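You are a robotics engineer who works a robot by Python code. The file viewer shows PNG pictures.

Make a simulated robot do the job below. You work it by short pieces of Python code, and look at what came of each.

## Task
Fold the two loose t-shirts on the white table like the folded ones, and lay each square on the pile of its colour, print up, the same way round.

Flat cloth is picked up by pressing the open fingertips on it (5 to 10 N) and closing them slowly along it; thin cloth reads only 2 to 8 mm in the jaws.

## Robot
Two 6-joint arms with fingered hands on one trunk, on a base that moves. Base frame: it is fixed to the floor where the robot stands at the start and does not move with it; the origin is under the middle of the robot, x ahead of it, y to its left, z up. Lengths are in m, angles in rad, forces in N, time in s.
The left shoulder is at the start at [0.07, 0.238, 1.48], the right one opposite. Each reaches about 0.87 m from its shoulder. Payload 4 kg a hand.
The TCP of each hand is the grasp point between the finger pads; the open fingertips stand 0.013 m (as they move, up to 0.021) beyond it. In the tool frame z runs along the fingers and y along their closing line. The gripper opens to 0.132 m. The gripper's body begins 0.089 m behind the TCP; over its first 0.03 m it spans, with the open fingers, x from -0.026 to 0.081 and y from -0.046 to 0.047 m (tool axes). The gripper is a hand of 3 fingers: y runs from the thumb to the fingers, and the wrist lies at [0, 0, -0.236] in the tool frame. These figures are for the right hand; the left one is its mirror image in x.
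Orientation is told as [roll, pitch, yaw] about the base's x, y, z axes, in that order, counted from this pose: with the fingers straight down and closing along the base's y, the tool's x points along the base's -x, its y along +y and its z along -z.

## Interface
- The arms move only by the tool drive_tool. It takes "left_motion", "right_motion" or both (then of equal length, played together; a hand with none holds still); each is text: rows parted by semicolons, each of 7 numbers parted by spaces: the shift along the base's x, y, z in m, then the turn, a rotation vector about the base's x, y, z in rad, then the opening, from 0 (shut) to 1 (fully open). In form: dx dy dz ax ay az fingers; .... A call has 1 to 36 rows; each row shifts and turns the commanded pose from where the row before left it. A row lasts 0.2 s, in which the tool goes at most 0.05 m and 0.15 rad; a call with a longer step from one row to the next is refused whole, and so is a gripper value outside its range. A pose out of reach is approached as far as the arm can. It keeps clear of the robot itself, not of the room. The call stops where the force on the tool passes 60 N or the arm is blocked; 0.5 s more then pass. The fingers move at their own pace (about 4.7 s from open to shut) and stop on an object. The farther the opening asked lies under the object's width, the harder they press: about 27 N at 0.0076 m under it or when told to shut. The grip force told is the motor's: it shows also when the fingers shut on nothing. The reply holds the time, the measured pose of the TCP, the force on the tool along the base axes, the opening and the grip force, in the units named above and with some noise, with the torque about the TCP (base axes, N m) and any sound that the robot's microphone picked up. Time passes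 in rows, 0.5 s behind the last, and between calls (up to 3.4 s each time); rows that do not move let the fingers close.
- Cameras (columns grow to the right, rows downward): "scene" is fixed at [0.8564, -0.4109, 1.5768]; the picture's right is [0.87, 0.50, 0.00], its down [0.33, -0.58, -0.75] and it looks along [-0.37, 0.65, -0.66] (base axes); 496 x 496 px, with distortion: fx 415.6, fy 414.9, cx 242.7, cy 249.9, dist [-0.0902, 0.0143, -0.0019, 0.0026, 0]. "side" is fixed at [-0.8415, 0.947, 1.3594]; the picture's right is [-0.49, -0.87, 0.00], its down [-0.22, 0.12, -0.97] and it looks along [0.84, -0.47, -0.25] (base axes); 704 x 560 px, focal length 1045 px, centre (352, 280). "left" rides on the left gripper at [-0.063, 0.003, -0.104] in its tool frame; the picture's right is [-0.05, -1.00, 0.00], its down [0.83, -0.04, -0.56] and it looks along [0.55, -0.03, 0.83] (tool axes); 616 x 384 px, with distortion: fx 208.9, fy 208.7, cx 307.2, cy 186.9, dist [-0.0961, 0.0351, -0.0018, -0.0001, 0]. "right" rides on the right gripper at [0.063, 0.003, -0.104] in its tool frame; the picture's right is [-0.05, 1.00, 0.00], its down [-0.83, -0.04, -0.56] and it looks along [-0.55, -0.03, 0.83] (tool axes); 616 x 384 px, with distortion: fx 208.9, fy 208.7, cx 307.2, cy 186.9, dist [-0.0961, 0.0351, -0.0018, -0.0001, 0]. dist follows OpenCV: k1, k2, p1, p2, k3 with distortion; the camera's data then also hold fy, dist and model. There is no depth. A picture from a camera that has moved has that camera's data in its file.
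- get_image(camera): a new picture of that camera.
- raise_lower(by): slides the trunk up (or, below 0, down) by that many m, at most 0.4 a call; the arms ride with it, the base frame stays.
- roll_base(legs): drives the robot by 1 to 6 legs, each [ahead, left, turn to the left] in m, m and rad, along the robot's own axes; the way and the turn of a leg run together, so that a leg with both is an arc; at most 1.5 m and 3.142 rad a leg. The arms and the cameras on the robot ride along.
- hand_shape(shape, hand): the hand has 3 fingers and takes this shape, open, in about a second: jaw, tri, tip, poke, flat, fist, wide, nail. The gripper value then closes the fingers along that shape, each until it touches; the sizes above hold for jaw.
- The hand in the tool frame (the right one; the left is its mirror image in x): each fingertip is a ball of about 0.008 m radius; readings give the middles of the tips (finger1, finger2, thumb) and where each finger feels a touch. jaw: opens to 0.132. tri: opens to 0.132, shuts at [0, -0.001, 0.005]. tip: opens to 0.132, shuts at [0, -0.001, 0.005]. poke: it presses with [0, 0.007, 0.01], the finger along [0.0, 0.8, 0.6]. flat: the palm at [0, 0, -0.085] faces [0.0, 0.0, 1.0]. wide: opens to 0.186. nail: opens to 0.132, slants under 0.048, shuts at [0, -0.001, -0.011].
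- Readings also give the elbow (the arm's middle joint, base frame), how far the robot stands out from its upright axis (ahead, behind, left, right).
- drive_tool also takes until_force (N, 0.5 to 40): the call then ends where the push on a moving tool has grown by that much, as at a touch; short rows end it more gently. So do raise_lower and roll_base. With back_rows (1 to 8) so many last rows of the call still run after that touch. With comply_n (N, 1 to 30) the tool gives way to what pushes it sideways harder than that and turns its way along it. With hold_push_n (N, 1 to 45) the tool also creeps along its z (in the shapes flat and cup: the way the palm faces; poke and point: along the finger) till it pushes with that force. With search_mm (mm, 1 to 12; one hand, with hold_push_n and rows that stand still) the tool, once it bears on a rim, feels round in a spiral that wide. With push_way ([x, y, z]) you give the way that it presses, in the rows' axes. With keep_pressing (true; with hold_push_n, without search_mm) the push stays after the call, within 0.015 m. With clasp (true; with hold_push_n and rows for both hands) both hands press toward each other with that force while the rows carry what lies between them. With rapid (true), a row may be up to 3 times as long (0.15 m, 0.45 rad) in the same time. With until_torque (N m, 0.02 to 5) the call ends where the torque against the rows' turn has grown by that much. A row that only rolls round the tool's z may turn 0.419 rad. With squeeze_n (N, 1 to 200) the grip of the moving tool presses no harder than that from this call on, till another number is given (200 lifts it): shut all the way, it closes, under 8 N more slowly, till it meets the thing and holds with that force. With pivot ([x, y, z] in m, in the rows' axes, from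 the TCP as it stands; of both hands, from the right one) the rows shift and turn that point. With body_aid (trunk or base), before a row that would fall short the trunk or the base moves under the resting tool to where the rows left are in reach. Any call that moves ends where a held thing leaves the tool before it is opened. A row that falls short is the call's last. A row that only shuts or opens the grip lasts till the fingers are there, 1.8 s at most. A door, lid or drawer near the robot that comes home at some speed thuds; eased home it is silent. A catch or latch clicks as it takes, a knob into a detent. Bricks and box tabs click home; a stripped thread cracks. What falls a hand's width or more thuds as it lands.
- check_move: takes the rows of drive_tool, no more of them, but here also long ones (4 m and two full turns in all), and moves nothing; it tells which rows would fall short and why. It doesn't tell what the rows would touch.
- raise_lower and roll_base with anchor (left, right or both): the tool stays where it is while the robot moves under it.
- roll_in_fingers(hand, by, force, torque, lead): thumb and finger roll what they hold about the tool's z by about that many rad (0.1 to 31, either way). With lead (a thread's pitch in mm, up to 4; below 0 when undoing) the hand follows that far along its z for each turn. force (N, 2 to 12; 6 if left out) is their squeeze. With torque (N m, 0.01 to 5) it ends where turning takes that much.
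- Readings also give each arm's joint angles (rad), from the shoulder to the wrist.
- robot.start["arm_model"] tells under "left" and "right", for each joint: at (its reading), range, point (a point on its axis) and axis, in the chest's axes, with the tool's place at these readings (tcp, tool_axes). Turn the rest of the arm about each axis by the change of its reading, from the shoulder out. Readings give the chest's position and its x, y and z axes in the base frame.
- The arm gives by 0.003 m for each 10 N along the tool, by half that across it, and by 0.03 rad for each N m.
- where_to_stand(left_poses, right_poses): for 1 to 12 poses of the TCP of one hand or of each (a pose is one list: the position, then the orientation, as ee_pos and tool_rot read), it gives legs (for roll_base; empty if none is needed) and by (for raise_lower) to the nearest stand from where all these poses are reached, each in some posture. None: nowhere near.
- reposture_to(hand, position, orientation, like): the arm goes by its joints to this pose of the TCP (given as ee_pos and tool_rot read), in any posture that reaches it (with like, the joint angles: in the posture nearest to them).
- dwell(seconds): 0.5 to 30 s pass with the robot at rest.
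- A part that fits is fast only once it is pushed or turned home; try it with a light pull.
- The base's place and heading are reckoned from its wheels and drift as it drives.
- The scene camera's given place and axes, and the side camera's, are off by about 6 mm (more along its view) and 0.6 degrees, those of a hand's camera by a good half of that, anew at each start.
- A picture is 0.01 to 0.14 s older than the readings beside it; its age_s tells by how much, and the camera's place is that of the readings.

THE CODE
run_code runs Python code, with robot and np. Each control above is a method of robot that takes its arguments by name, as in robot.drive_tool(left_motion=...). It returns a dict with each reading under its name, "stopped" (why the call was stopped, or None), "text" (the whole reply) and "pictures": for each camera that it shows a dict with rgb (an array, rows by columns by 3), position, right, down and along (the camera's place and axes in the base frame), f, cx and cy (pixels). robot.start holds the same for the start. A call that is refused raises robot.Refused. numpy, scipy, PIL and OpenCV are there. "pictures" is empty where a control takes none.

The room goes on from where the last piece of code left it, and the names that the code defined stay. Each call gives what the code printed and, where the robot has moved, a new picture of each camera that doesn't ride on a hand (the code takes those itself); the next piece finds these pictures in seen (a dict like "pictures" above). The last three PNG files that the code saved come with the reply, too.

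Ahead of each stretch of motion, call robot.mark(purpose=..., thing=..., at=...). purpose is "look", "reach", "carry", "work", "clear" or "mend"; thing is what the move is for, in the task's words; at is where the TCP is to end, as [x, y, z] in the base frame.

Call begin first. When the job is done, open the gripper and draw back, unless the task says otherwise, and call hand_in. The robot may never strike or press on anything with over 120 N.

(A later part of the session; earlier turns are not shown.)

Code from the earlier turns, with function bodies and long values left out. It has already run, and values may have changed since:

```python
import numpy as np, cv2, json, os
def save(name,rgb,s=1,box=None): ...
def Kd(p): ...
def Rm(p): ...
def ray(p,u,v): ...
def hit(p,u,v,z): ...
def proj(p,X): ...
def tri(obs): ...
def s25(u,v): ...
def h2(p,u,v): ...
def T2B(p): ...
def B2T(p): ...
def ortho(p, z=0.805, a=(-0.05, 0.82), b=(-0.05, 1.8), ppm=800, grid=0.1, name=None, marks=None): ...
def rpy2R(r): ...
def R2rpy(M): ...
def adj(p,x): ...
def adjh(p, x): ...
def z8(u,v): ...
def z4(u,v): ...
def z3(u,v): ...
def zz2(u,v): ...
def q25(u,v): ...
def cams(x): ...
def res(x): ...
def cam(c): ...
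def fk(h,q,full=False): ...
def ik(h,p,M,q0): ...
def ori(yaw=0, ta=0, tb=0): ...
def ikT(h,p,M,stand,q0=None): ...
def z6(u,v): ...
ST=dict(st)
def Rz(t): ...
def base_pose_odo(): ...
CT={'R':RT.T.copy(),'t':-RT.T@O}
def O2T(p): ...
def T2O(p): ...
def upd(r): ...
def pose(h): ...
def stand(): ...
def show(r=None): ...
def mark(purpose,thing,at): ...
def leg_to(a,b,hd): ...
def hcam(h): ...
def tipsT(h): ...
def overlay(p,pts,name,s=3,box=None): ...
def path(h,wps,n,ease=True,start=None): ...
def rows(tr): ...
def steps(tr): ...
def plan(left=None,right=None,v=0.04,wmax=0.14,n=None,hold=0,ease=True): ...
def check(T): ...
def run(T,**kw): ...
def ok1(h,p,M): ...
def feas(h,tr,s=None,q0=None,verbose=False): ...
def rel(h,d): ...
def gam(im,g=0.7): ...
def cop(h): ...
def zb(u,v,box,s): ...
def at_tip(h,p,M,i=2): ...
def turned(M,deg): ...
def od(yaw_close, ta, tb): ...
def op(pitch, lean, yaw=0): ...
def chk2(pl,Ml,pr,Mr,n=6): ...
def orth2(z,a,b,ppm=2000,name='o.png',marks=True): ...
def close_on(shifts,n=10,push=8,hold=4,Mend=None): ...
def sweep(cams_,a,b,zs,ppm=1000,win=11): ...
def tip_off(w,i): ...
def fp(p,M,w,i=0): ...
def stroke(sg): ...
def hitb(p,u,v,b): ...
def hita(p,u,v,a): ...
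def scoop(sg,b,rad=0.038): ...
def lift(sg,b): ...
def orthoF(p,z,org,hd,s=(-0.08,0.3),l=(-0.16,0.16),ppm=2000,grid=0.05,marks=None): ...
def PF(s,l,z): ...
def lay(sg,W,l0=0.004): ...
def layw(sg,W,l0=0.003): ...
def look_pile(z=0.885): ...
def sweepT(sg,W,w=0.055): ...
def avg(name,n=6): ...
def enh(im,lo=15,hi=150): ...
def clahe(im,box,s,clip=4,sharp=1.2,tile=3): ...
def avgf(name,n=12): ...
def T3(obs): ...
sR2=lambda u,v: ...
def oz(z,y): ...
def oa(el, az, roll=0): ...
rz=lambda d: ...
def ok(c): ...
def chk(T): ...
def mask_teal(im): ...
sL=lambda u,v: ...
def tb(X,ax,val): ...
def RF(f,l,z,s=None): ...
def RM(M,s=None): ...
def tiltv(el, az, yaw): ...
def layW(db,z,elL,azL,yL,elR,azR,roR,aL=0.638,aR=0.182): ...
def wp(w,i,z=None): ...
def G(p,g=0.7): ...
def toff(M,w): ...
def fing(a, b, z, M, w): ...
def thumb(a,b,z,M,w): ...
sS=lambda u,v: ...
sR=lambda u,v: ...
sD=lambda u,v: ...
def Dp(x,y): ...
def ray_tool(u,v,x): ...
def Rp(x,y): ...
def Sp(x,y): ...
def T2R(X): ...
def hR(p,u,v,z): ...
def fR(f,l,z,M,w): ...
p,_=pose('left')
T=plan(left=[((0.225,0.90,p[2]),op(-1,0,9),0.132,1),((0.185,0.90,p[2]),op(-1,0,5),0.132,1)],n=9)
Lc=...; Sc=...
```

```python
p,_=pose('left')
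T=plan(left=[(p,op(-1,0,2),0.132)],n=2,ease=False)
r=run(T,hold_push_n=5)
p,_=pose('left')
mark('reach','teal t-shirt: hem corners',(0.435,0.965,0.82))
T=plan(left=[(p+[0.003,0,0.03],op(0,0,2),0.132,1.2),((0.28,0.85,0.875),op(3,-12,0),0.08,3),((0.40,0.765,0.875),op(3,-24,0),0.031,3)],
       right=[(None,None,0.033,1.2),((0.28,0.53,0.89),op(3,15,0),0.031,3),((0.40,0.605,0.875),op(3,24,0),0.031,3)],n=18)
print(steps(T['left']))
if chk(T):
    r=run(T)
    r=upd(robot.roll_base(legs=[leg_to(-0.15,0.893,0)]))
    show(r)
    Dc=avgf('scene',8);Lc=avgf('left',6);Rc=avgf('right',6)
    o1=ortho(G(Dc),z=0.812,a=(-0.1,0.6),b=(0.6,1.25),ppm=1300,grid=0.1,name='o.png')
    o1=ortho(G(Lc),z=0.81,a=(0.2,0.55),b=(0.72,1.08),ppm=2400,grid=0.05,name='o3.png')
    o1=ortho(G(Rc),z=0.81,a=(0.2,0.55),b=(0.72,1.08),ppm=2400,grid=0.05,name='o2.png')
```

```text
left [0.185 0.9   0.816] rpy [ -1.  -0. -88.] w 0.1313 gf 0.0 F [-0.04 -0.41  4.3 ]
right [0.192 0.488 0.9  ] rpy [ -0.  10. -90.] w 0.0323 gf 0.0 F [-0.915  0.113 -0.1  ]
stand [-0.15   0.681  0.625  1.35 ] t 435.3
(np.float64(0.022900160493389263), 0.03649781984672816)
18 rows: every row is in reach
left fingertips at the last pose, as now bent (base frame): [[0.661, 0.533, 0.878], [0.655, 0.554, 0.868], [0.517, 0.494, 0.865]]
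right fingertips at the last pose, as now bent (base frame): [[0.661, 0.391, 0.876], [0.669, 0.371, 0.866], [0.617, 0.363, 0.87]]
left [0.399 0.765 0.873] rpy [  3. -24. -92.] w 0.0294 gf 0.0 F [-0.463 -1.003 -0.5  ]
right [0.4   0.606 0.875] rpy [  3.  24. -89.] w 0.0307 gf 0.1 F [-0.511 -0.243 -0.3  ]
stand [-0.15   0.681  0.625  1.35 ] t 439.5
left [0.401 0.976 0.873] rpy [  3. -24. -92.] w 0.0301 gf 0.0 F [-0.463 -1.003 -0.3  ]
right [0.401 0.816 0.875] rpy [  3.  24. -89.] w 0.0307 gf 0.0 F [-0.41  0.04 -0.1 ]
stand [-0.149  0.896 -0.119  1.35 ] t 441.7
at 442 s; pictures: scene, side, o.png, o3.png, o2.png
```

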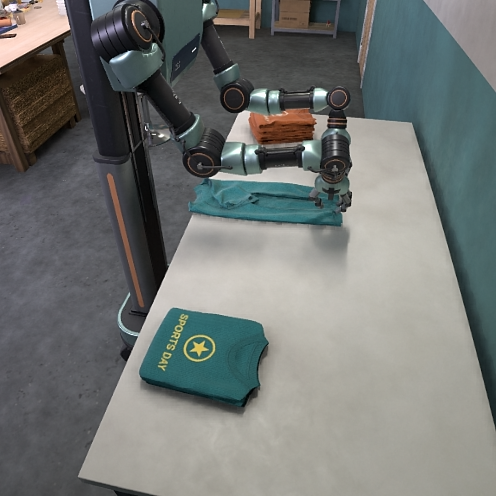

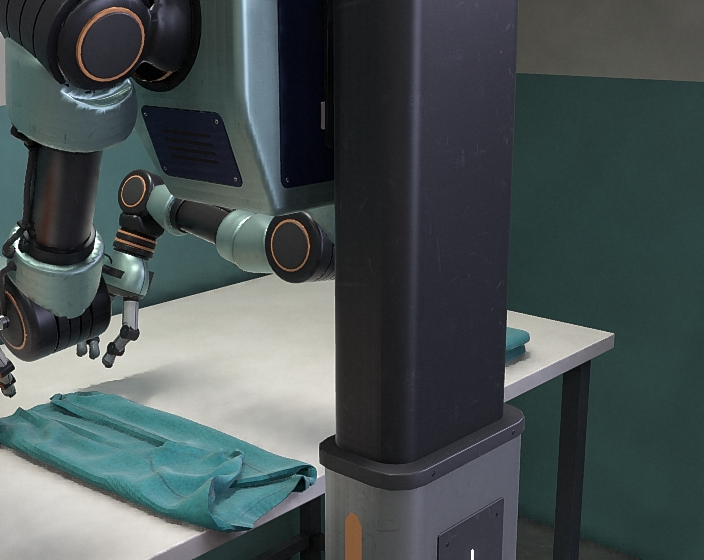

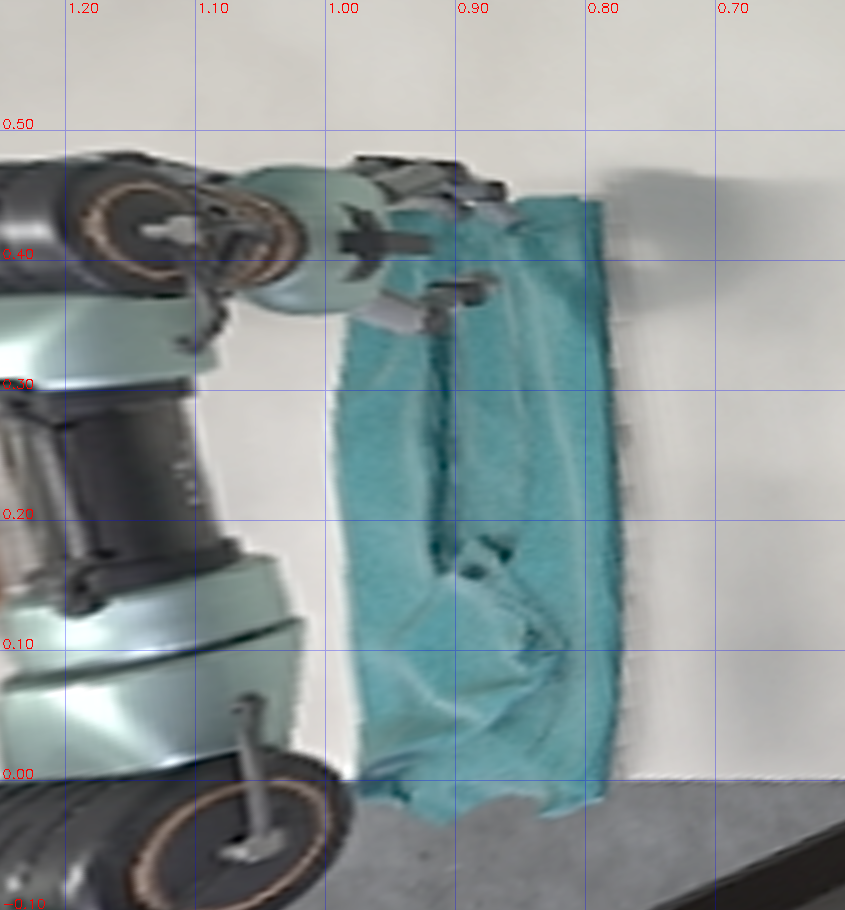

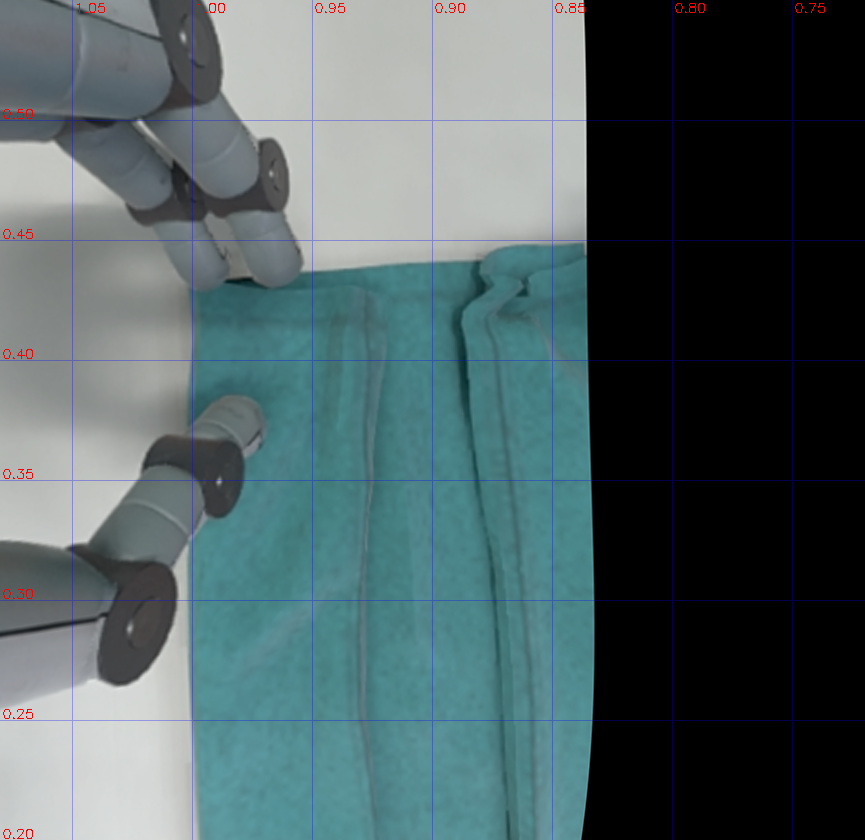

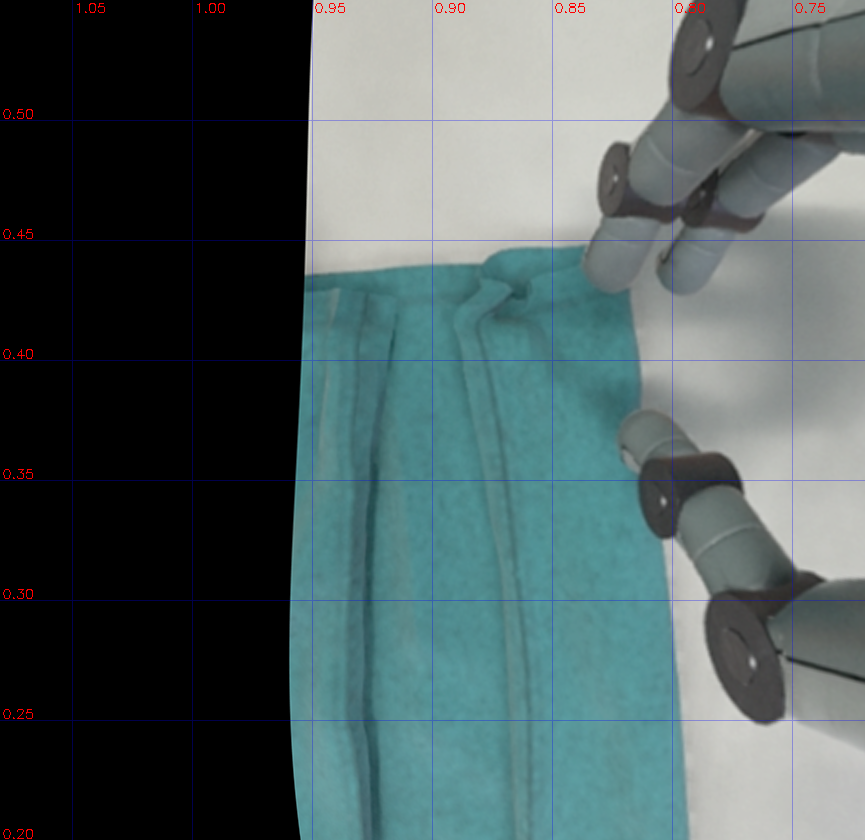

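```python
wq=0.031
MLl=op(0.5,-26,2);MRr=op(0.5,26,2)
PLs=thumb(0.400,0.979,0.8165,MLl,wq);PR=thumb(0.412,0.840,0.8165,MRr,wq)
print(PR+toff(MRr,wq),PLs+toff(MLl,wq))
mark('reach','teal t-shirt: hem corners',PR)
up=np.array([0,0,0.025])
T=plan(right=[(PR+up,MRr,wq),(PR,MRr,wq,0.04)],left=[(PLs+up,MLl,wq),(PLs,MLl,wq,0.04)],v=0.02)
if chk(T):
    r=run(T)
    Rc=avgf('right',8);Lc=avgf('left',8)
    save('r.png',G(Rc)['rgb'],4,(190,60,430,270))
    save('l.png',G(Lc)['rgb'],4,(190,60,430,270))
    print(tipsT('right'),tipsT('left'))
```

```text
[[0.46  0.831 0.811]
 [0.46  0.853 0.821]
 [0.412 0.84  0.817]] [[0.448 0.969 0.821]
 [0.448 0.991 0.811]
 [0.4   0.979 0.817]]
6 rows: every row is in reach
left fingertips at the last pose, as now bent (base frame): [[0.566, 0.728, 0.822], [0.558, 0.749, 0.812], [0.518, 0.722, 0.817]]
right fingertips at the last pose, as now bent (base frame): [[0.616, 0.623, 0.821], [0.624, 0.603, 0.81], [0.575, 0.594, 0.816]]
  > right_touch: [-, [-0.0162, 0.0232, 0.0148], -]
left [0.425 0.981 0.821] rpy [  1. -26. -89.] w 0.0301 gf 0.0 F [-0.396 -0.814 -0.4  ]
right [0.437 0.838 0.82 ] rpy [  1.  26. -88.] w 0.0306 gf 0.1 F [-0.854 -0.014  0.5  ]
stand [-0.149  0.896 -0.119  1.35 ] t 443.7
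[[0.461 0.852 0.821]
 [0.46  0.83  0.811]
 [0.412 0.839 0.816]] [[0.449 0.969 0.821]
 [0.448 0.99  0.811]
 [0.401 0.978 0.817]]
at 444 s; pictures: scene, side, r.png, l.png
```

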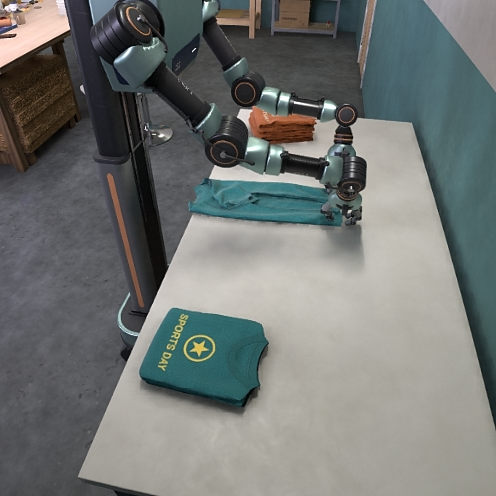

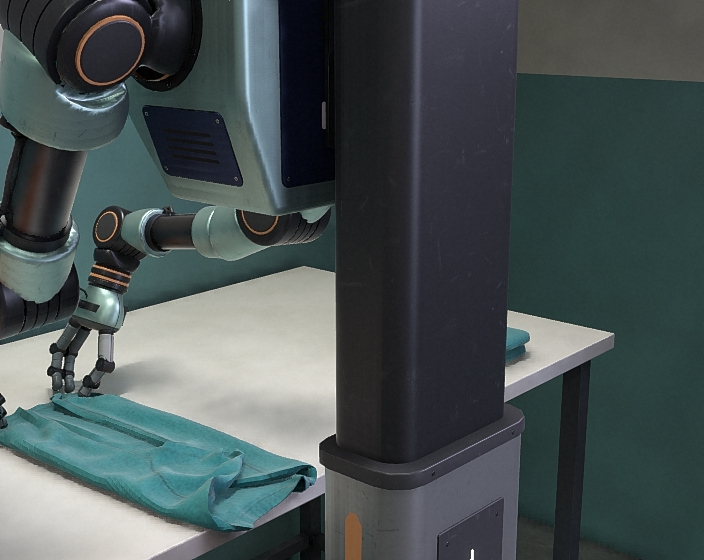

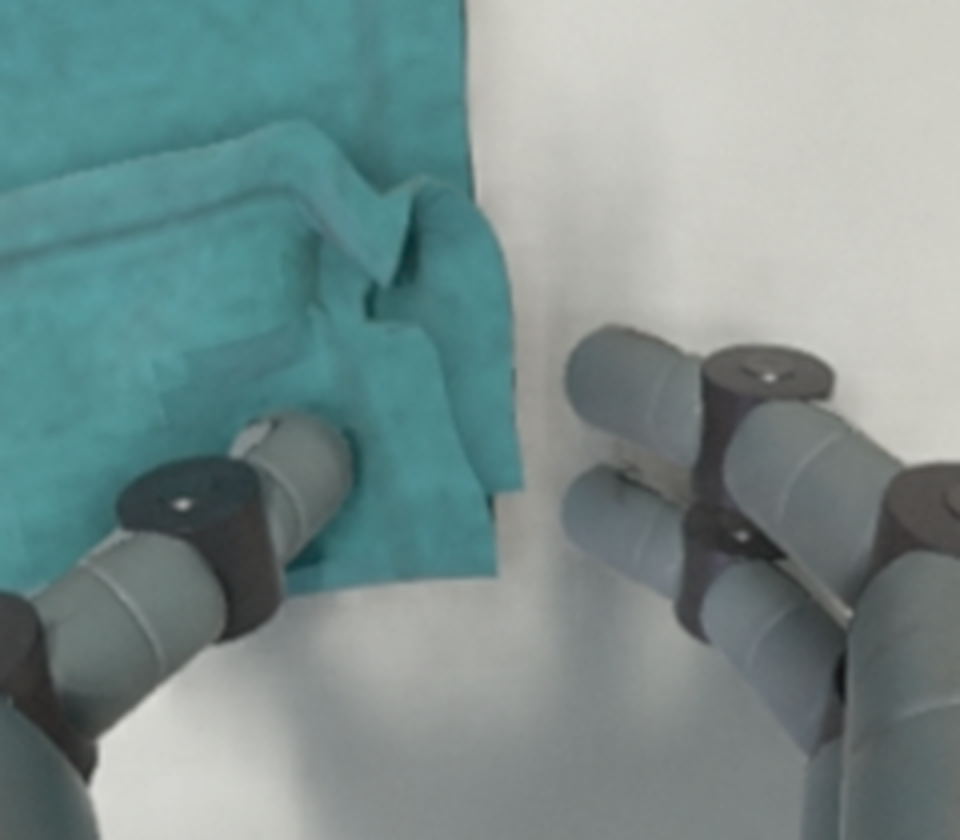

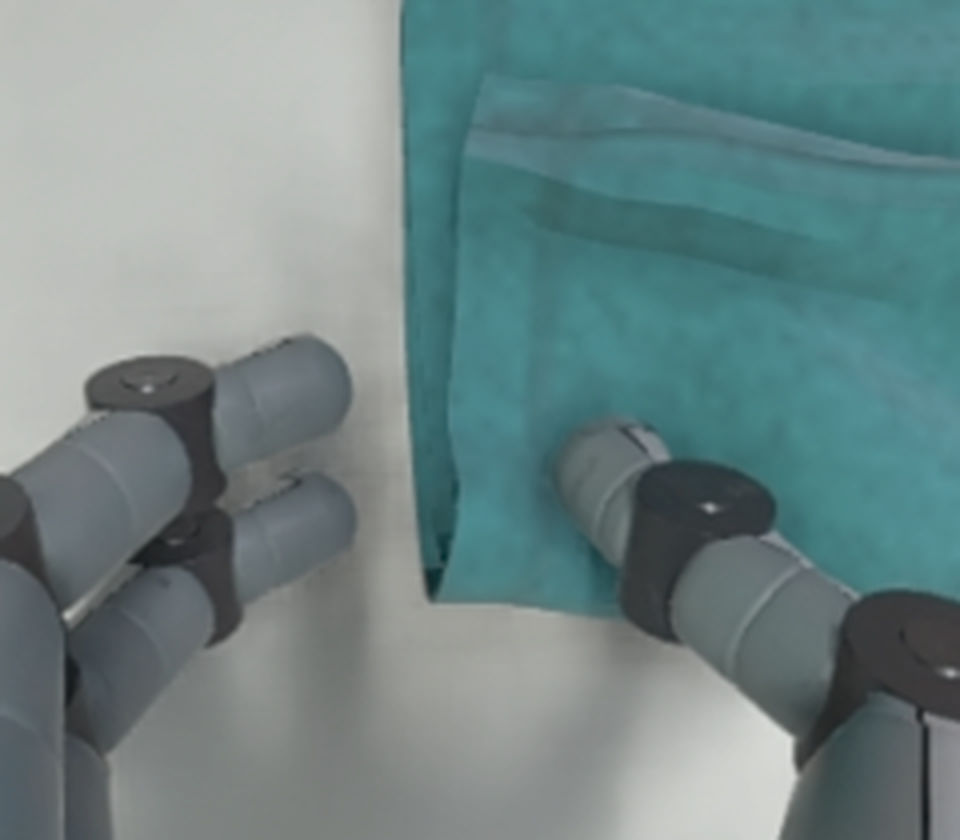

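```python
pr,_=pose('right');pl,_=pose('left')
mark('reach','teal t-shirt: hem corners',pr-[0.015,0,0])
MLl=op(4,-26,2);MRr=op(4,26,2)
T=plan(right=[(pr-[0.003,0,0.0015],MRr,wq)],left=[(pl-[0.006,0,0.003],MLl,wq)],n=1,hold=2)
r=run(T,hold_push_n=4,push_way=[0,0,-1])
print(tipsT('right'),tipsT('left'))
Rc=avgf('right',8);Lc=avgf('left',8)
save('r.png',G(Rc)['rgb'],4,(190,60,430,270))
save('l.png',G(Lc)['rgb'],4,(190,60,430,270))
print(CT['R']@np.array(ST['left_moment']),CT['R']@np.array(ST['right_moment']))
```

```text
> left_touch: [-, [0.0166, 0.0218, 0.0145], -]
  > right_touch: [-, [-0.0164, 0.0232, 0.015], -]
left [0.418 0.98  0.818] rpy [  4. -26. -90.] w 0.0312 gf 0.1 F [-0.551 -0.653  5.4  ]
right [0.433 0.838 0.819] rpy [  4.  26. -86.] w 0.0304 gf 0.0 F [-0.498  0.39   3.2  ]
stand [-0.149  0.896 -0.119  1.35 ] t 444.8
[[0.457 0.852 0.821]
 [0.457 0.83  0.81 ]
 [0.409 0.839 0.814]] [[0.442 0.969 0.82 ]
 [0.442 0.99  0.81 ]
 [0.395 0.978 0.813]]
[ 0.131 -0.079  0.06 ] [-0.087 -0.065 -0.07 ]
at 445 s; pictures: scene, side, r.png, l.png
```

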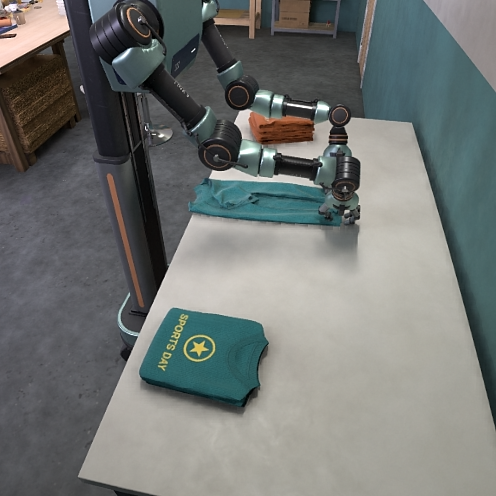

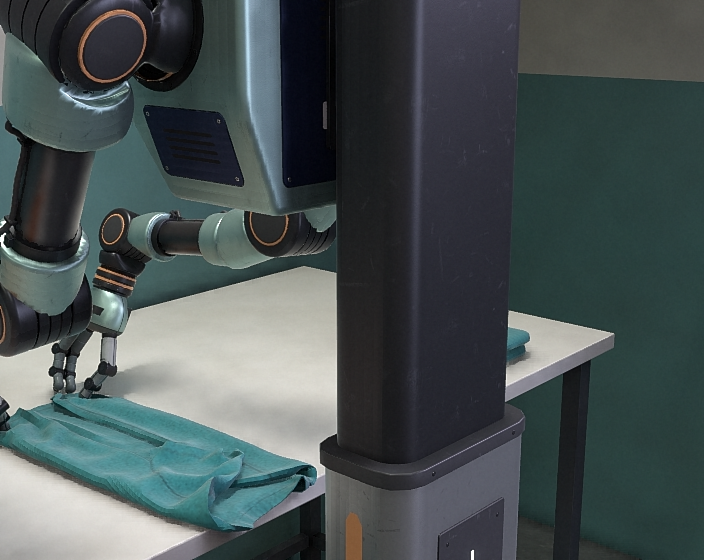

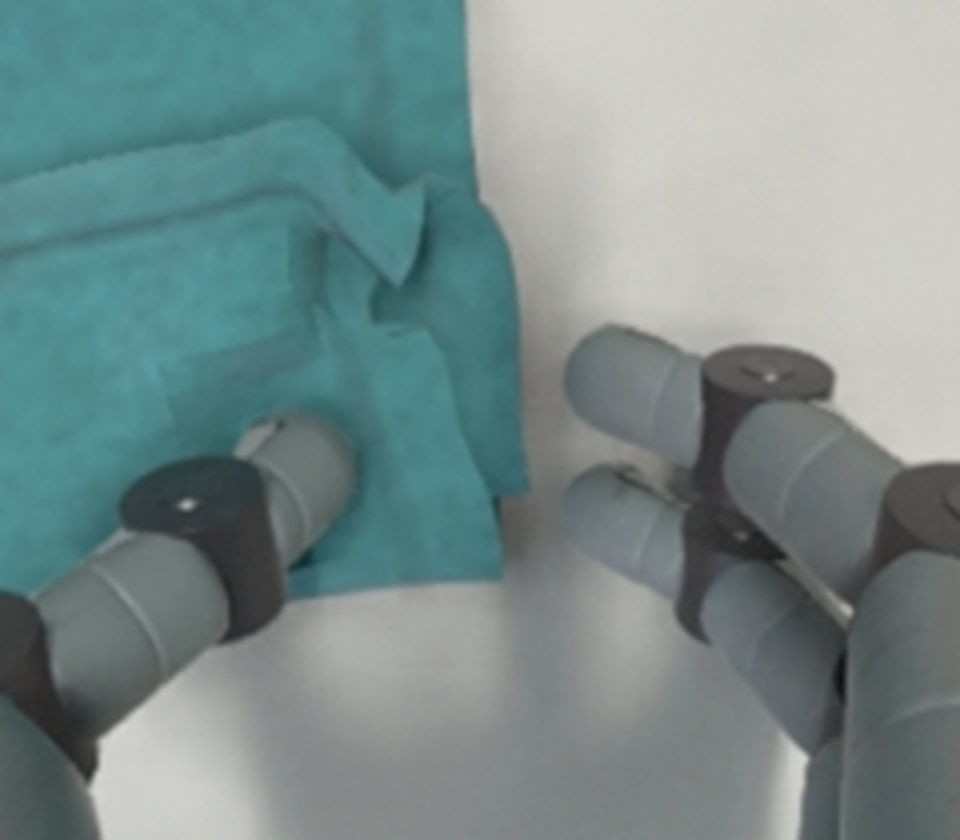

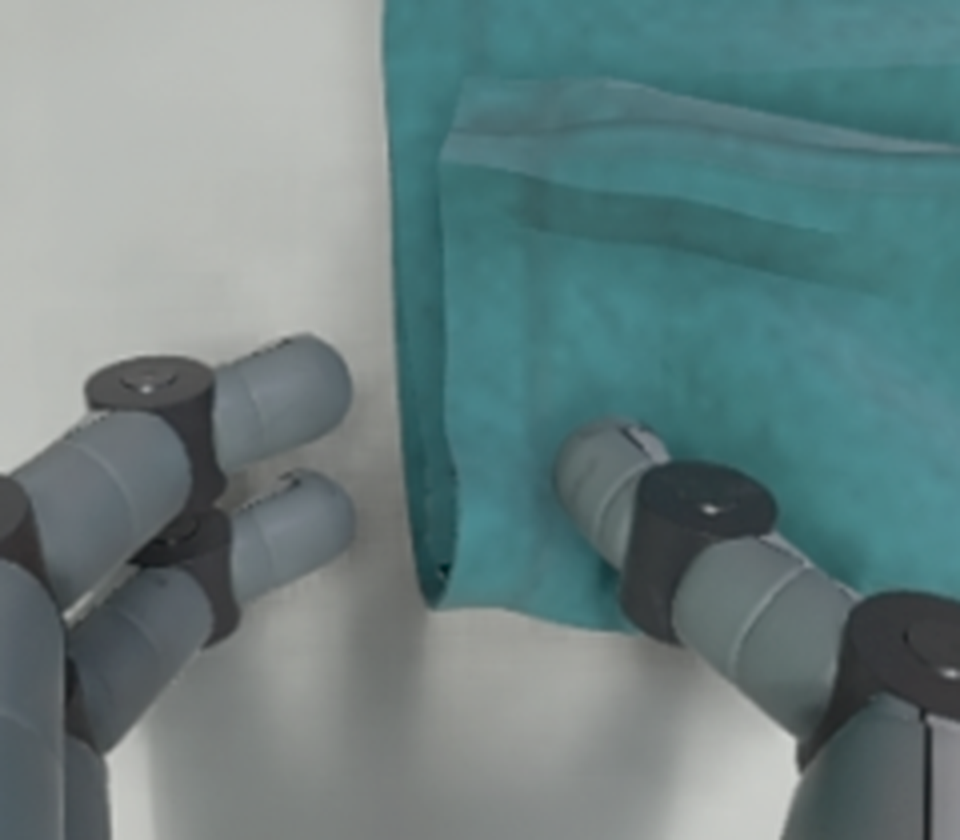

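```python
T={}
for h,sg in(('left',-1),('right',1)):
    p0,M0=pose(h);tr=[(p0,M0,wq)];n=10
    for i in range(1,n+4):
        u=min(1,max(0,(i-1)/(n-1)))
        tr.append((p0+np.array([-0.016,0,0])*u,op(6+6*u,26*sg,2),wq*max(0,1-(i-1)/(n-1))))
    T[h]=tr
r=run(T,hold_push_n=5,push_way=[0,0,-1])
print(tipsT('right'),tipsT('left'))
Rc=avgf('right',8);Lc=avgf('left',8)
save('r.png',G(Rc)['rgb'],4,(190,60,430,270))
save('l.png',G(Lc)['rgb'],4,(190,60,430,270))
```

```text
> left_touch: [-, [0.0164, 0.0086, 0.0135], -]
  > right_touch: [-, [-0.0161, 0.0041, 0.0123], -]
left [0.403 0.981 0.817] rpy [ 14. -25. -94.] w 0.0032 gf 27.2 F [ 1.823 -0.543  5.5  ]
right [0.418 0.838 0.816] rpy [ 14.  26. -82.] w 0.0076 gf 26.9 F [1.076 0.041 5.2  ]
stand [-0.149  0.896 -0.119  1.35 ] t 447.6
[[0.424 0.85  0.82 ]
 [0.426 0.829 0.81 ]
 [0.414 0.838 0.817]] [[0.405 0.969 0.821]
 [0.414 0.99  0.81 ]
 [0.402 0.981 0.817]]
at 448 s; pictures: scene, side, r.png, l.png
```

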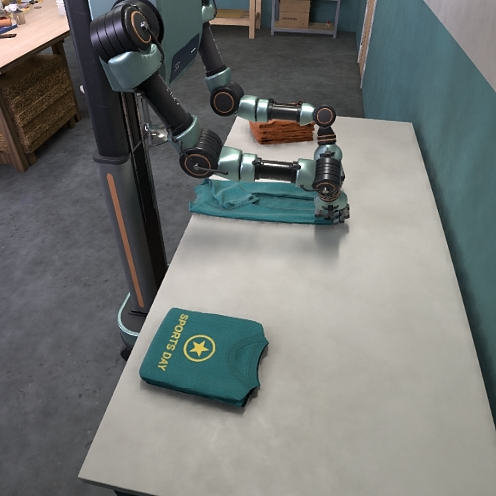

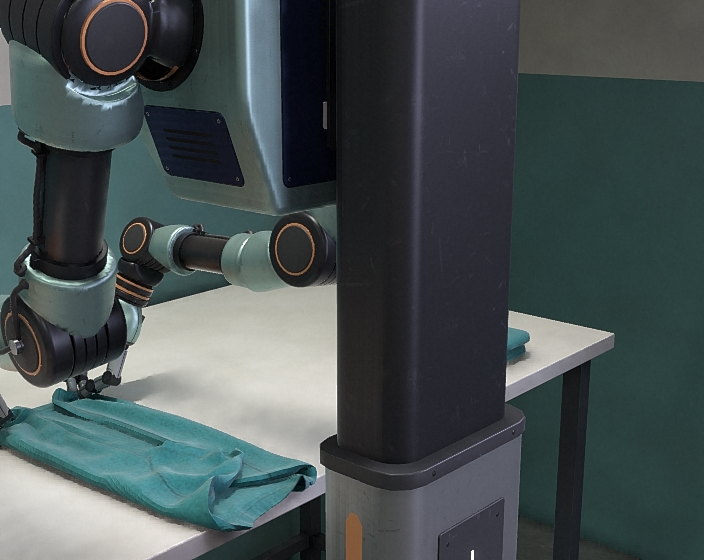

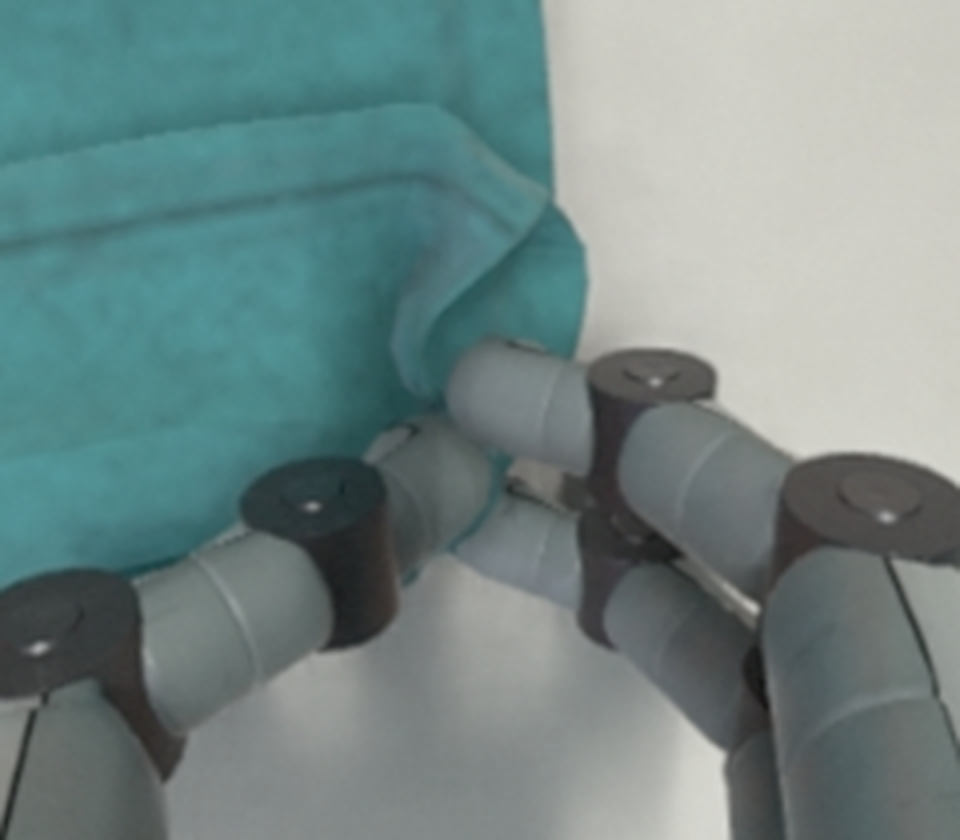

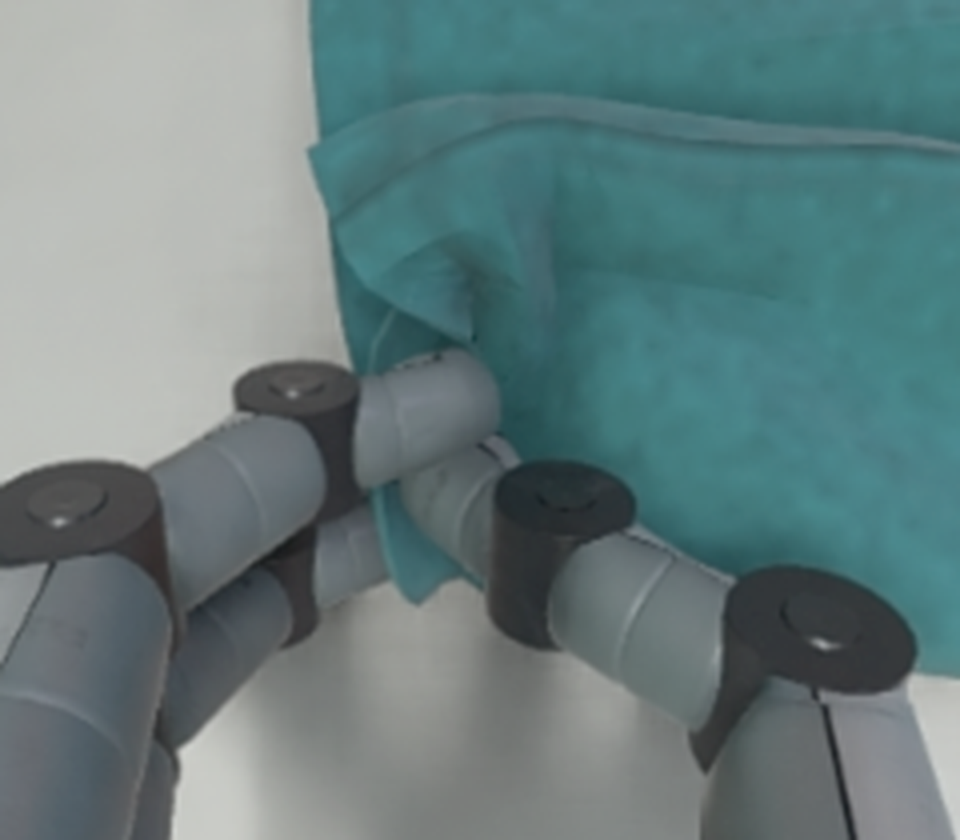

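```python
mark('work','teal t-shirt: fold the hem up to the collar',(-0.03,0.825,0.84))
T=plan(left=[((0.397,0.979,0.85),op(13,-28,1),0.0),((0.372,0.975,0.895),op(17,-31,0),0.0),((0.328,0.969,0.925),op(22,-35,0),0.0)],
       right=[((0.411,0.837,0.85),op(13,28,1),0.0),((0.382,0.833,0.895),op(17,31,0),0.0),((0.328,0.827,0.925),op(22,35,0),0.0)],v=0.028)
if chk(T):
    r=run(T)
    Rc=avgf('right',6);Lc=avgf('left',6);Sc=avgf('side',6)
    save('r.png',G(Rc)['rgb'],1.5)
    save('l.png',G(Lc)['rgb'],1.5)
    save('s.png',G(Sc)['rgb'],3,(0,300,360,560))
```

```text
7 rows: every row is in reach
left fingertips at the last pose, as now bent (base frame): [[0.455, 0.678, 0.928], [0.461, 0.699, 0.916], [0.451, 0.688, 0.922]]
right fingertips at the last pose, as now bent (base frame): [[0.499, 0.568, 0.929], [0.51, 0.55, 0.916], [0.495, 0.554, 0.92]]
left [0.326 0.968 0.923] rpy [  26.  -32. -105.] w 0.0009 gf 12.2 F [-0.47  -1.319 -1.   ]
right [0.326 0.828 0.922] rpy [ 26.  32. -75.] w 0.0022 gf 12.2 F [-0.727  0.046 -0.2  ]
stand [-0.149  0.896 -0.119  1.35 ] t 450.0
at 450 s; pictures: scene, side, r.png, l.png, s.png
```

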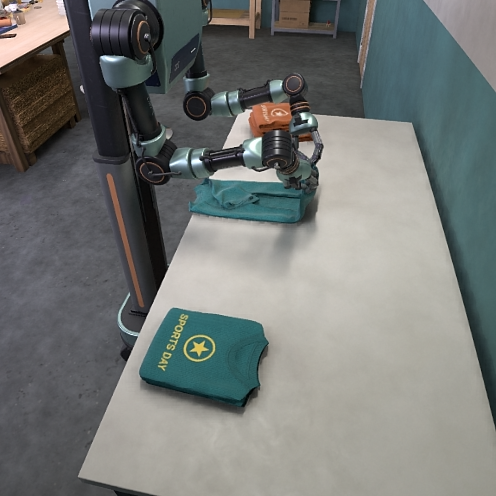

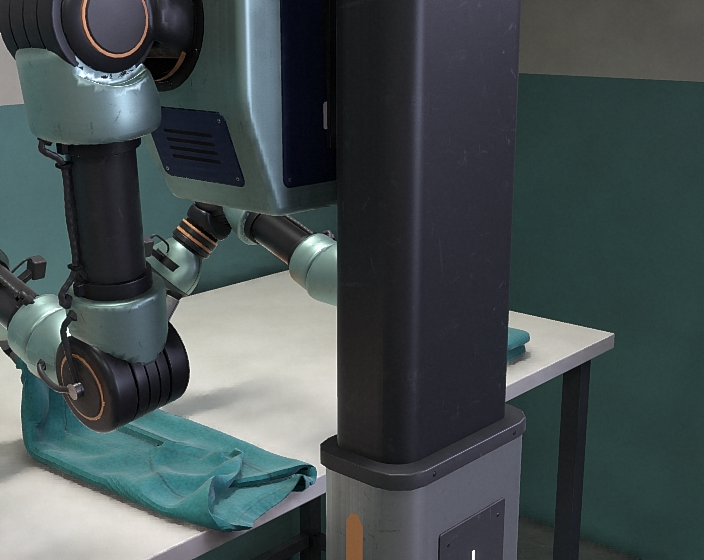

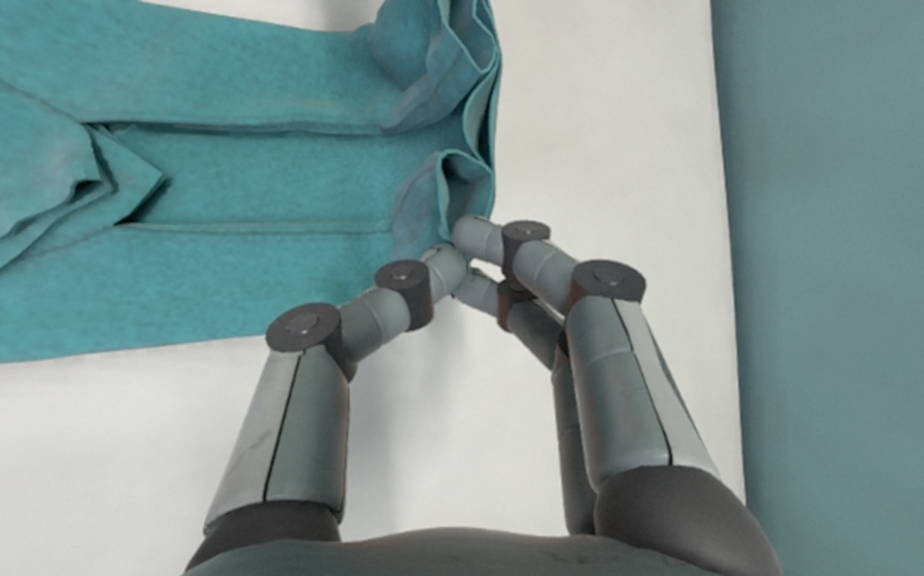

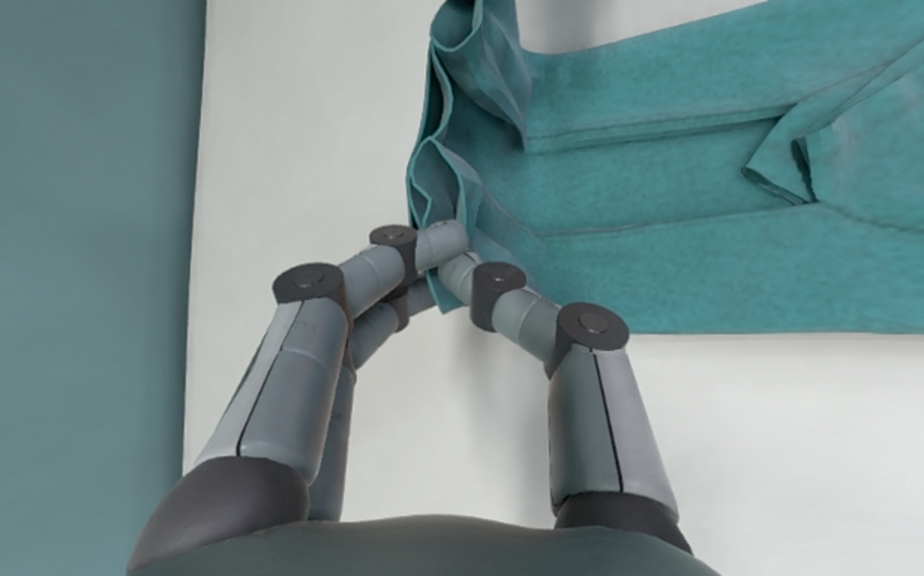

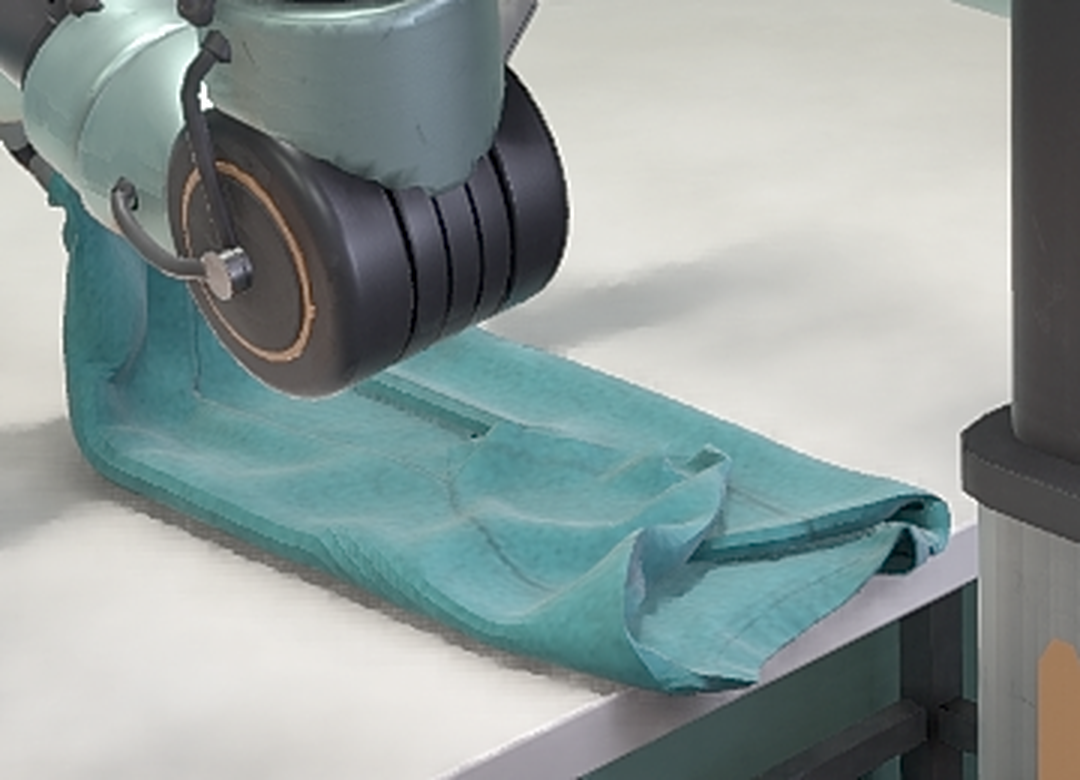

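```python
mark('work','teal t-shirt: fold the hem up to the collar',(-0.03,0.825,0.84))
r=upd(robot.roll_base(legs=[leg_to(-0.425,0.894,0)]))
show(r)
Rc=avgf('right',6);Lc=avgf('left',6);Sc=avgf('side',6);Dc=avgf('scene',6)
o1=ortho(G(Dc),z=0.812,a=(-0.1,0.4),b=(0.7,1.15),ppm=1800,grid=0.1,name='o.png')
save('l.png',G(Lc)['rgb'],1.5)
save('s.png',G(Sc)['rgb'],3,(0,300,400,560))
```

```text
left [0.054 0.968 0.922] rpy [  26.  -32. -104.] w 0.0009 gf 11.5 F [-0.57  -1.601 -1.1  ]
right [0.054 0.828 0.922] rpy [ 26.  32. -75.] w 0.0022 gf 12.3 F [-0.101 -0.283 -0.3  ]
stand [-0.422  0.896  0.282  1.35 ] t 452.7
at 453 s; pictures: scene, side, o.png, l.png, s.png
```

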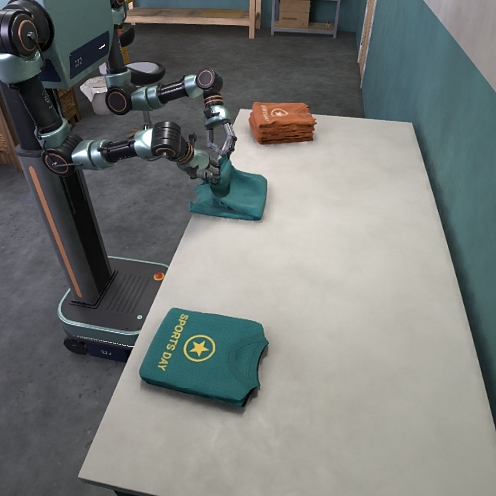

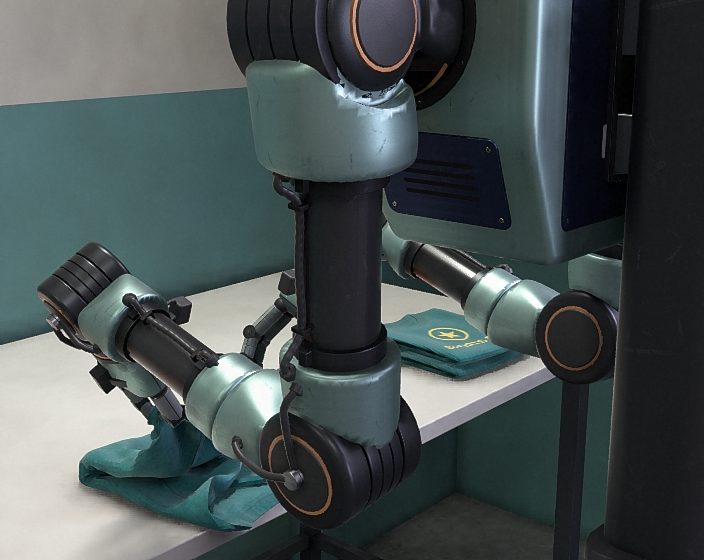

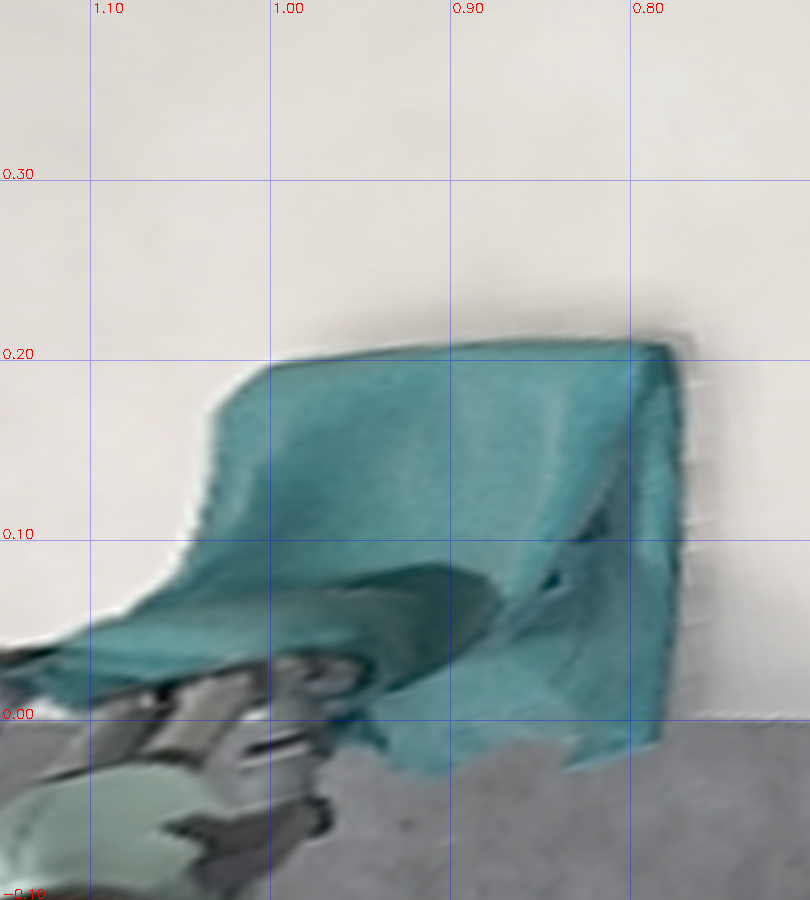

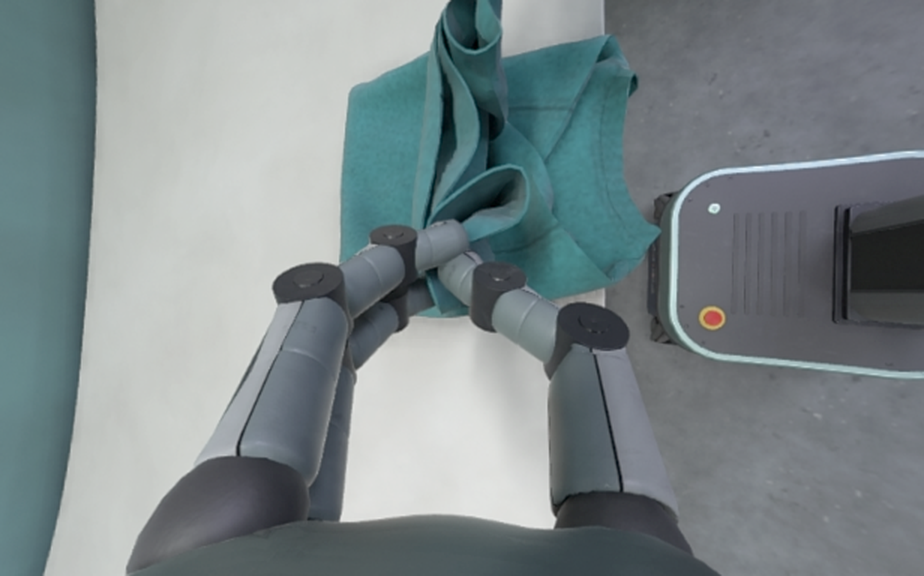

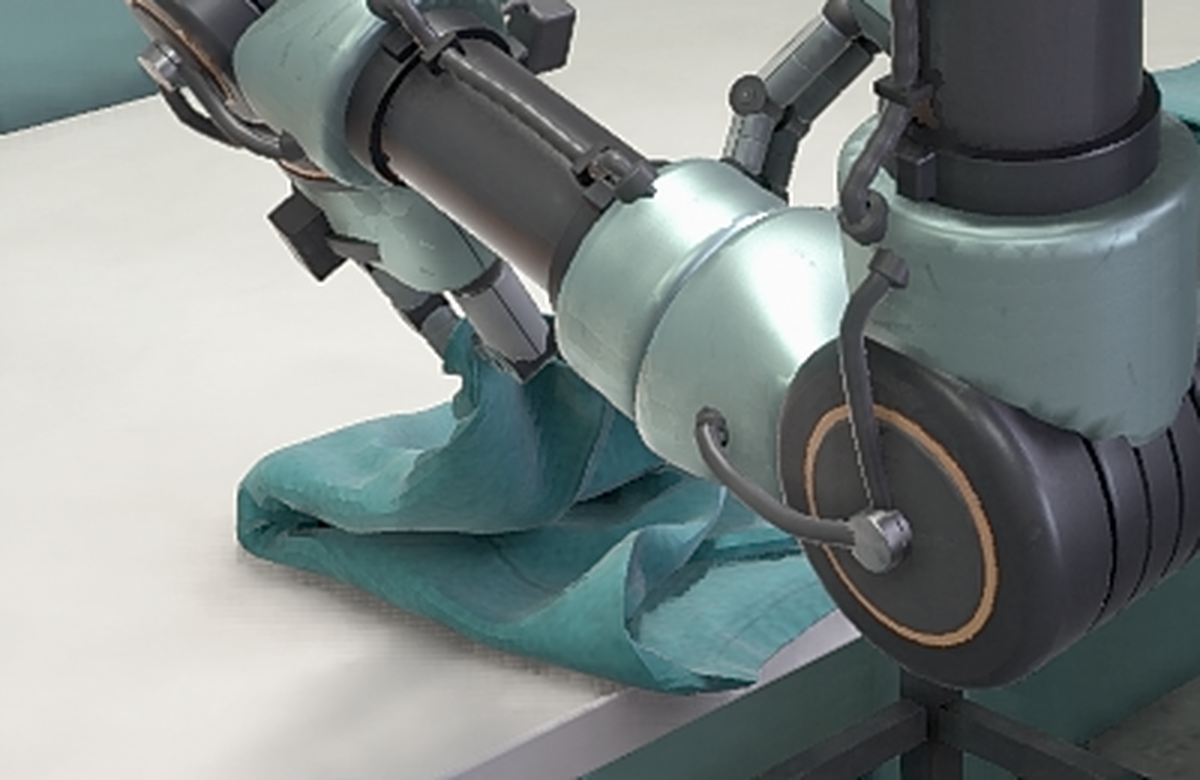

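```python
mark('work','teal t-shirt: fold the hem up to the collar',(-0.024,0.827,0.84))
T=plan(left=[((0.02,0.968,0.897),op(27,-37,0),0.0),((-0.008,0.968,0.865),op(32,-39,0),0.0),((-0.022,0.968,0.84),op(36,-41,0),0.0)],
       right=[((0.02,0.827,0.897),op(27,37,0),0.0),((-0.010,0.826,0.865),op(32,39,0),0.0),((-0.025,0.826,0.84),op(36,41,0),0.0)],v=0.022)
if chk(T):
    r=run(T)
    Rc=avgf('right',6);Lc=avgf('left',6);Sc=avgf('side',6);Dc=avgf('scene',6)
    o1=ortho(G(Dc),z=0.82,a=(-0.1,0.4),b=(0.7,1.15),ppm=1800,grid=0.1,name='o.png')
    save('l.png',G(Lc)['rgb'],1.5)
    save('r.png',G(Rc)['rgb'],1.5)
```

```text
7 rows: every row is in reach
left fingertips at the last pose, as now bent (base frame): [[0.126, 0.56, 0.846], [0.135, 0.581, 0.836], [0.123, 0.569, 0.838]]
right fingertips at the last pose, as now bent (base frame): [[0.168, 0.448, 0.848], [0.181, 0.433, 0.834], [0.165, 0.435, 0.837]]
left [-0.023  0.968  0.84 ] rpy [  44.  -32. -117.] w 0.0008 gf 12.0 F [-0.355 -1.891 -1.   ]
right [-0.025  0.826  0.84 ] rpy [ 44.  32. -63.] w 0.0022 gf 12.4 F [-0.572 -0.115 -0.1  ]
stand [-0.422  0.896  0.282  1.35 ] t 455.2
at 455 s; pictures: scene, side, o.png, l.png, r.png
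```

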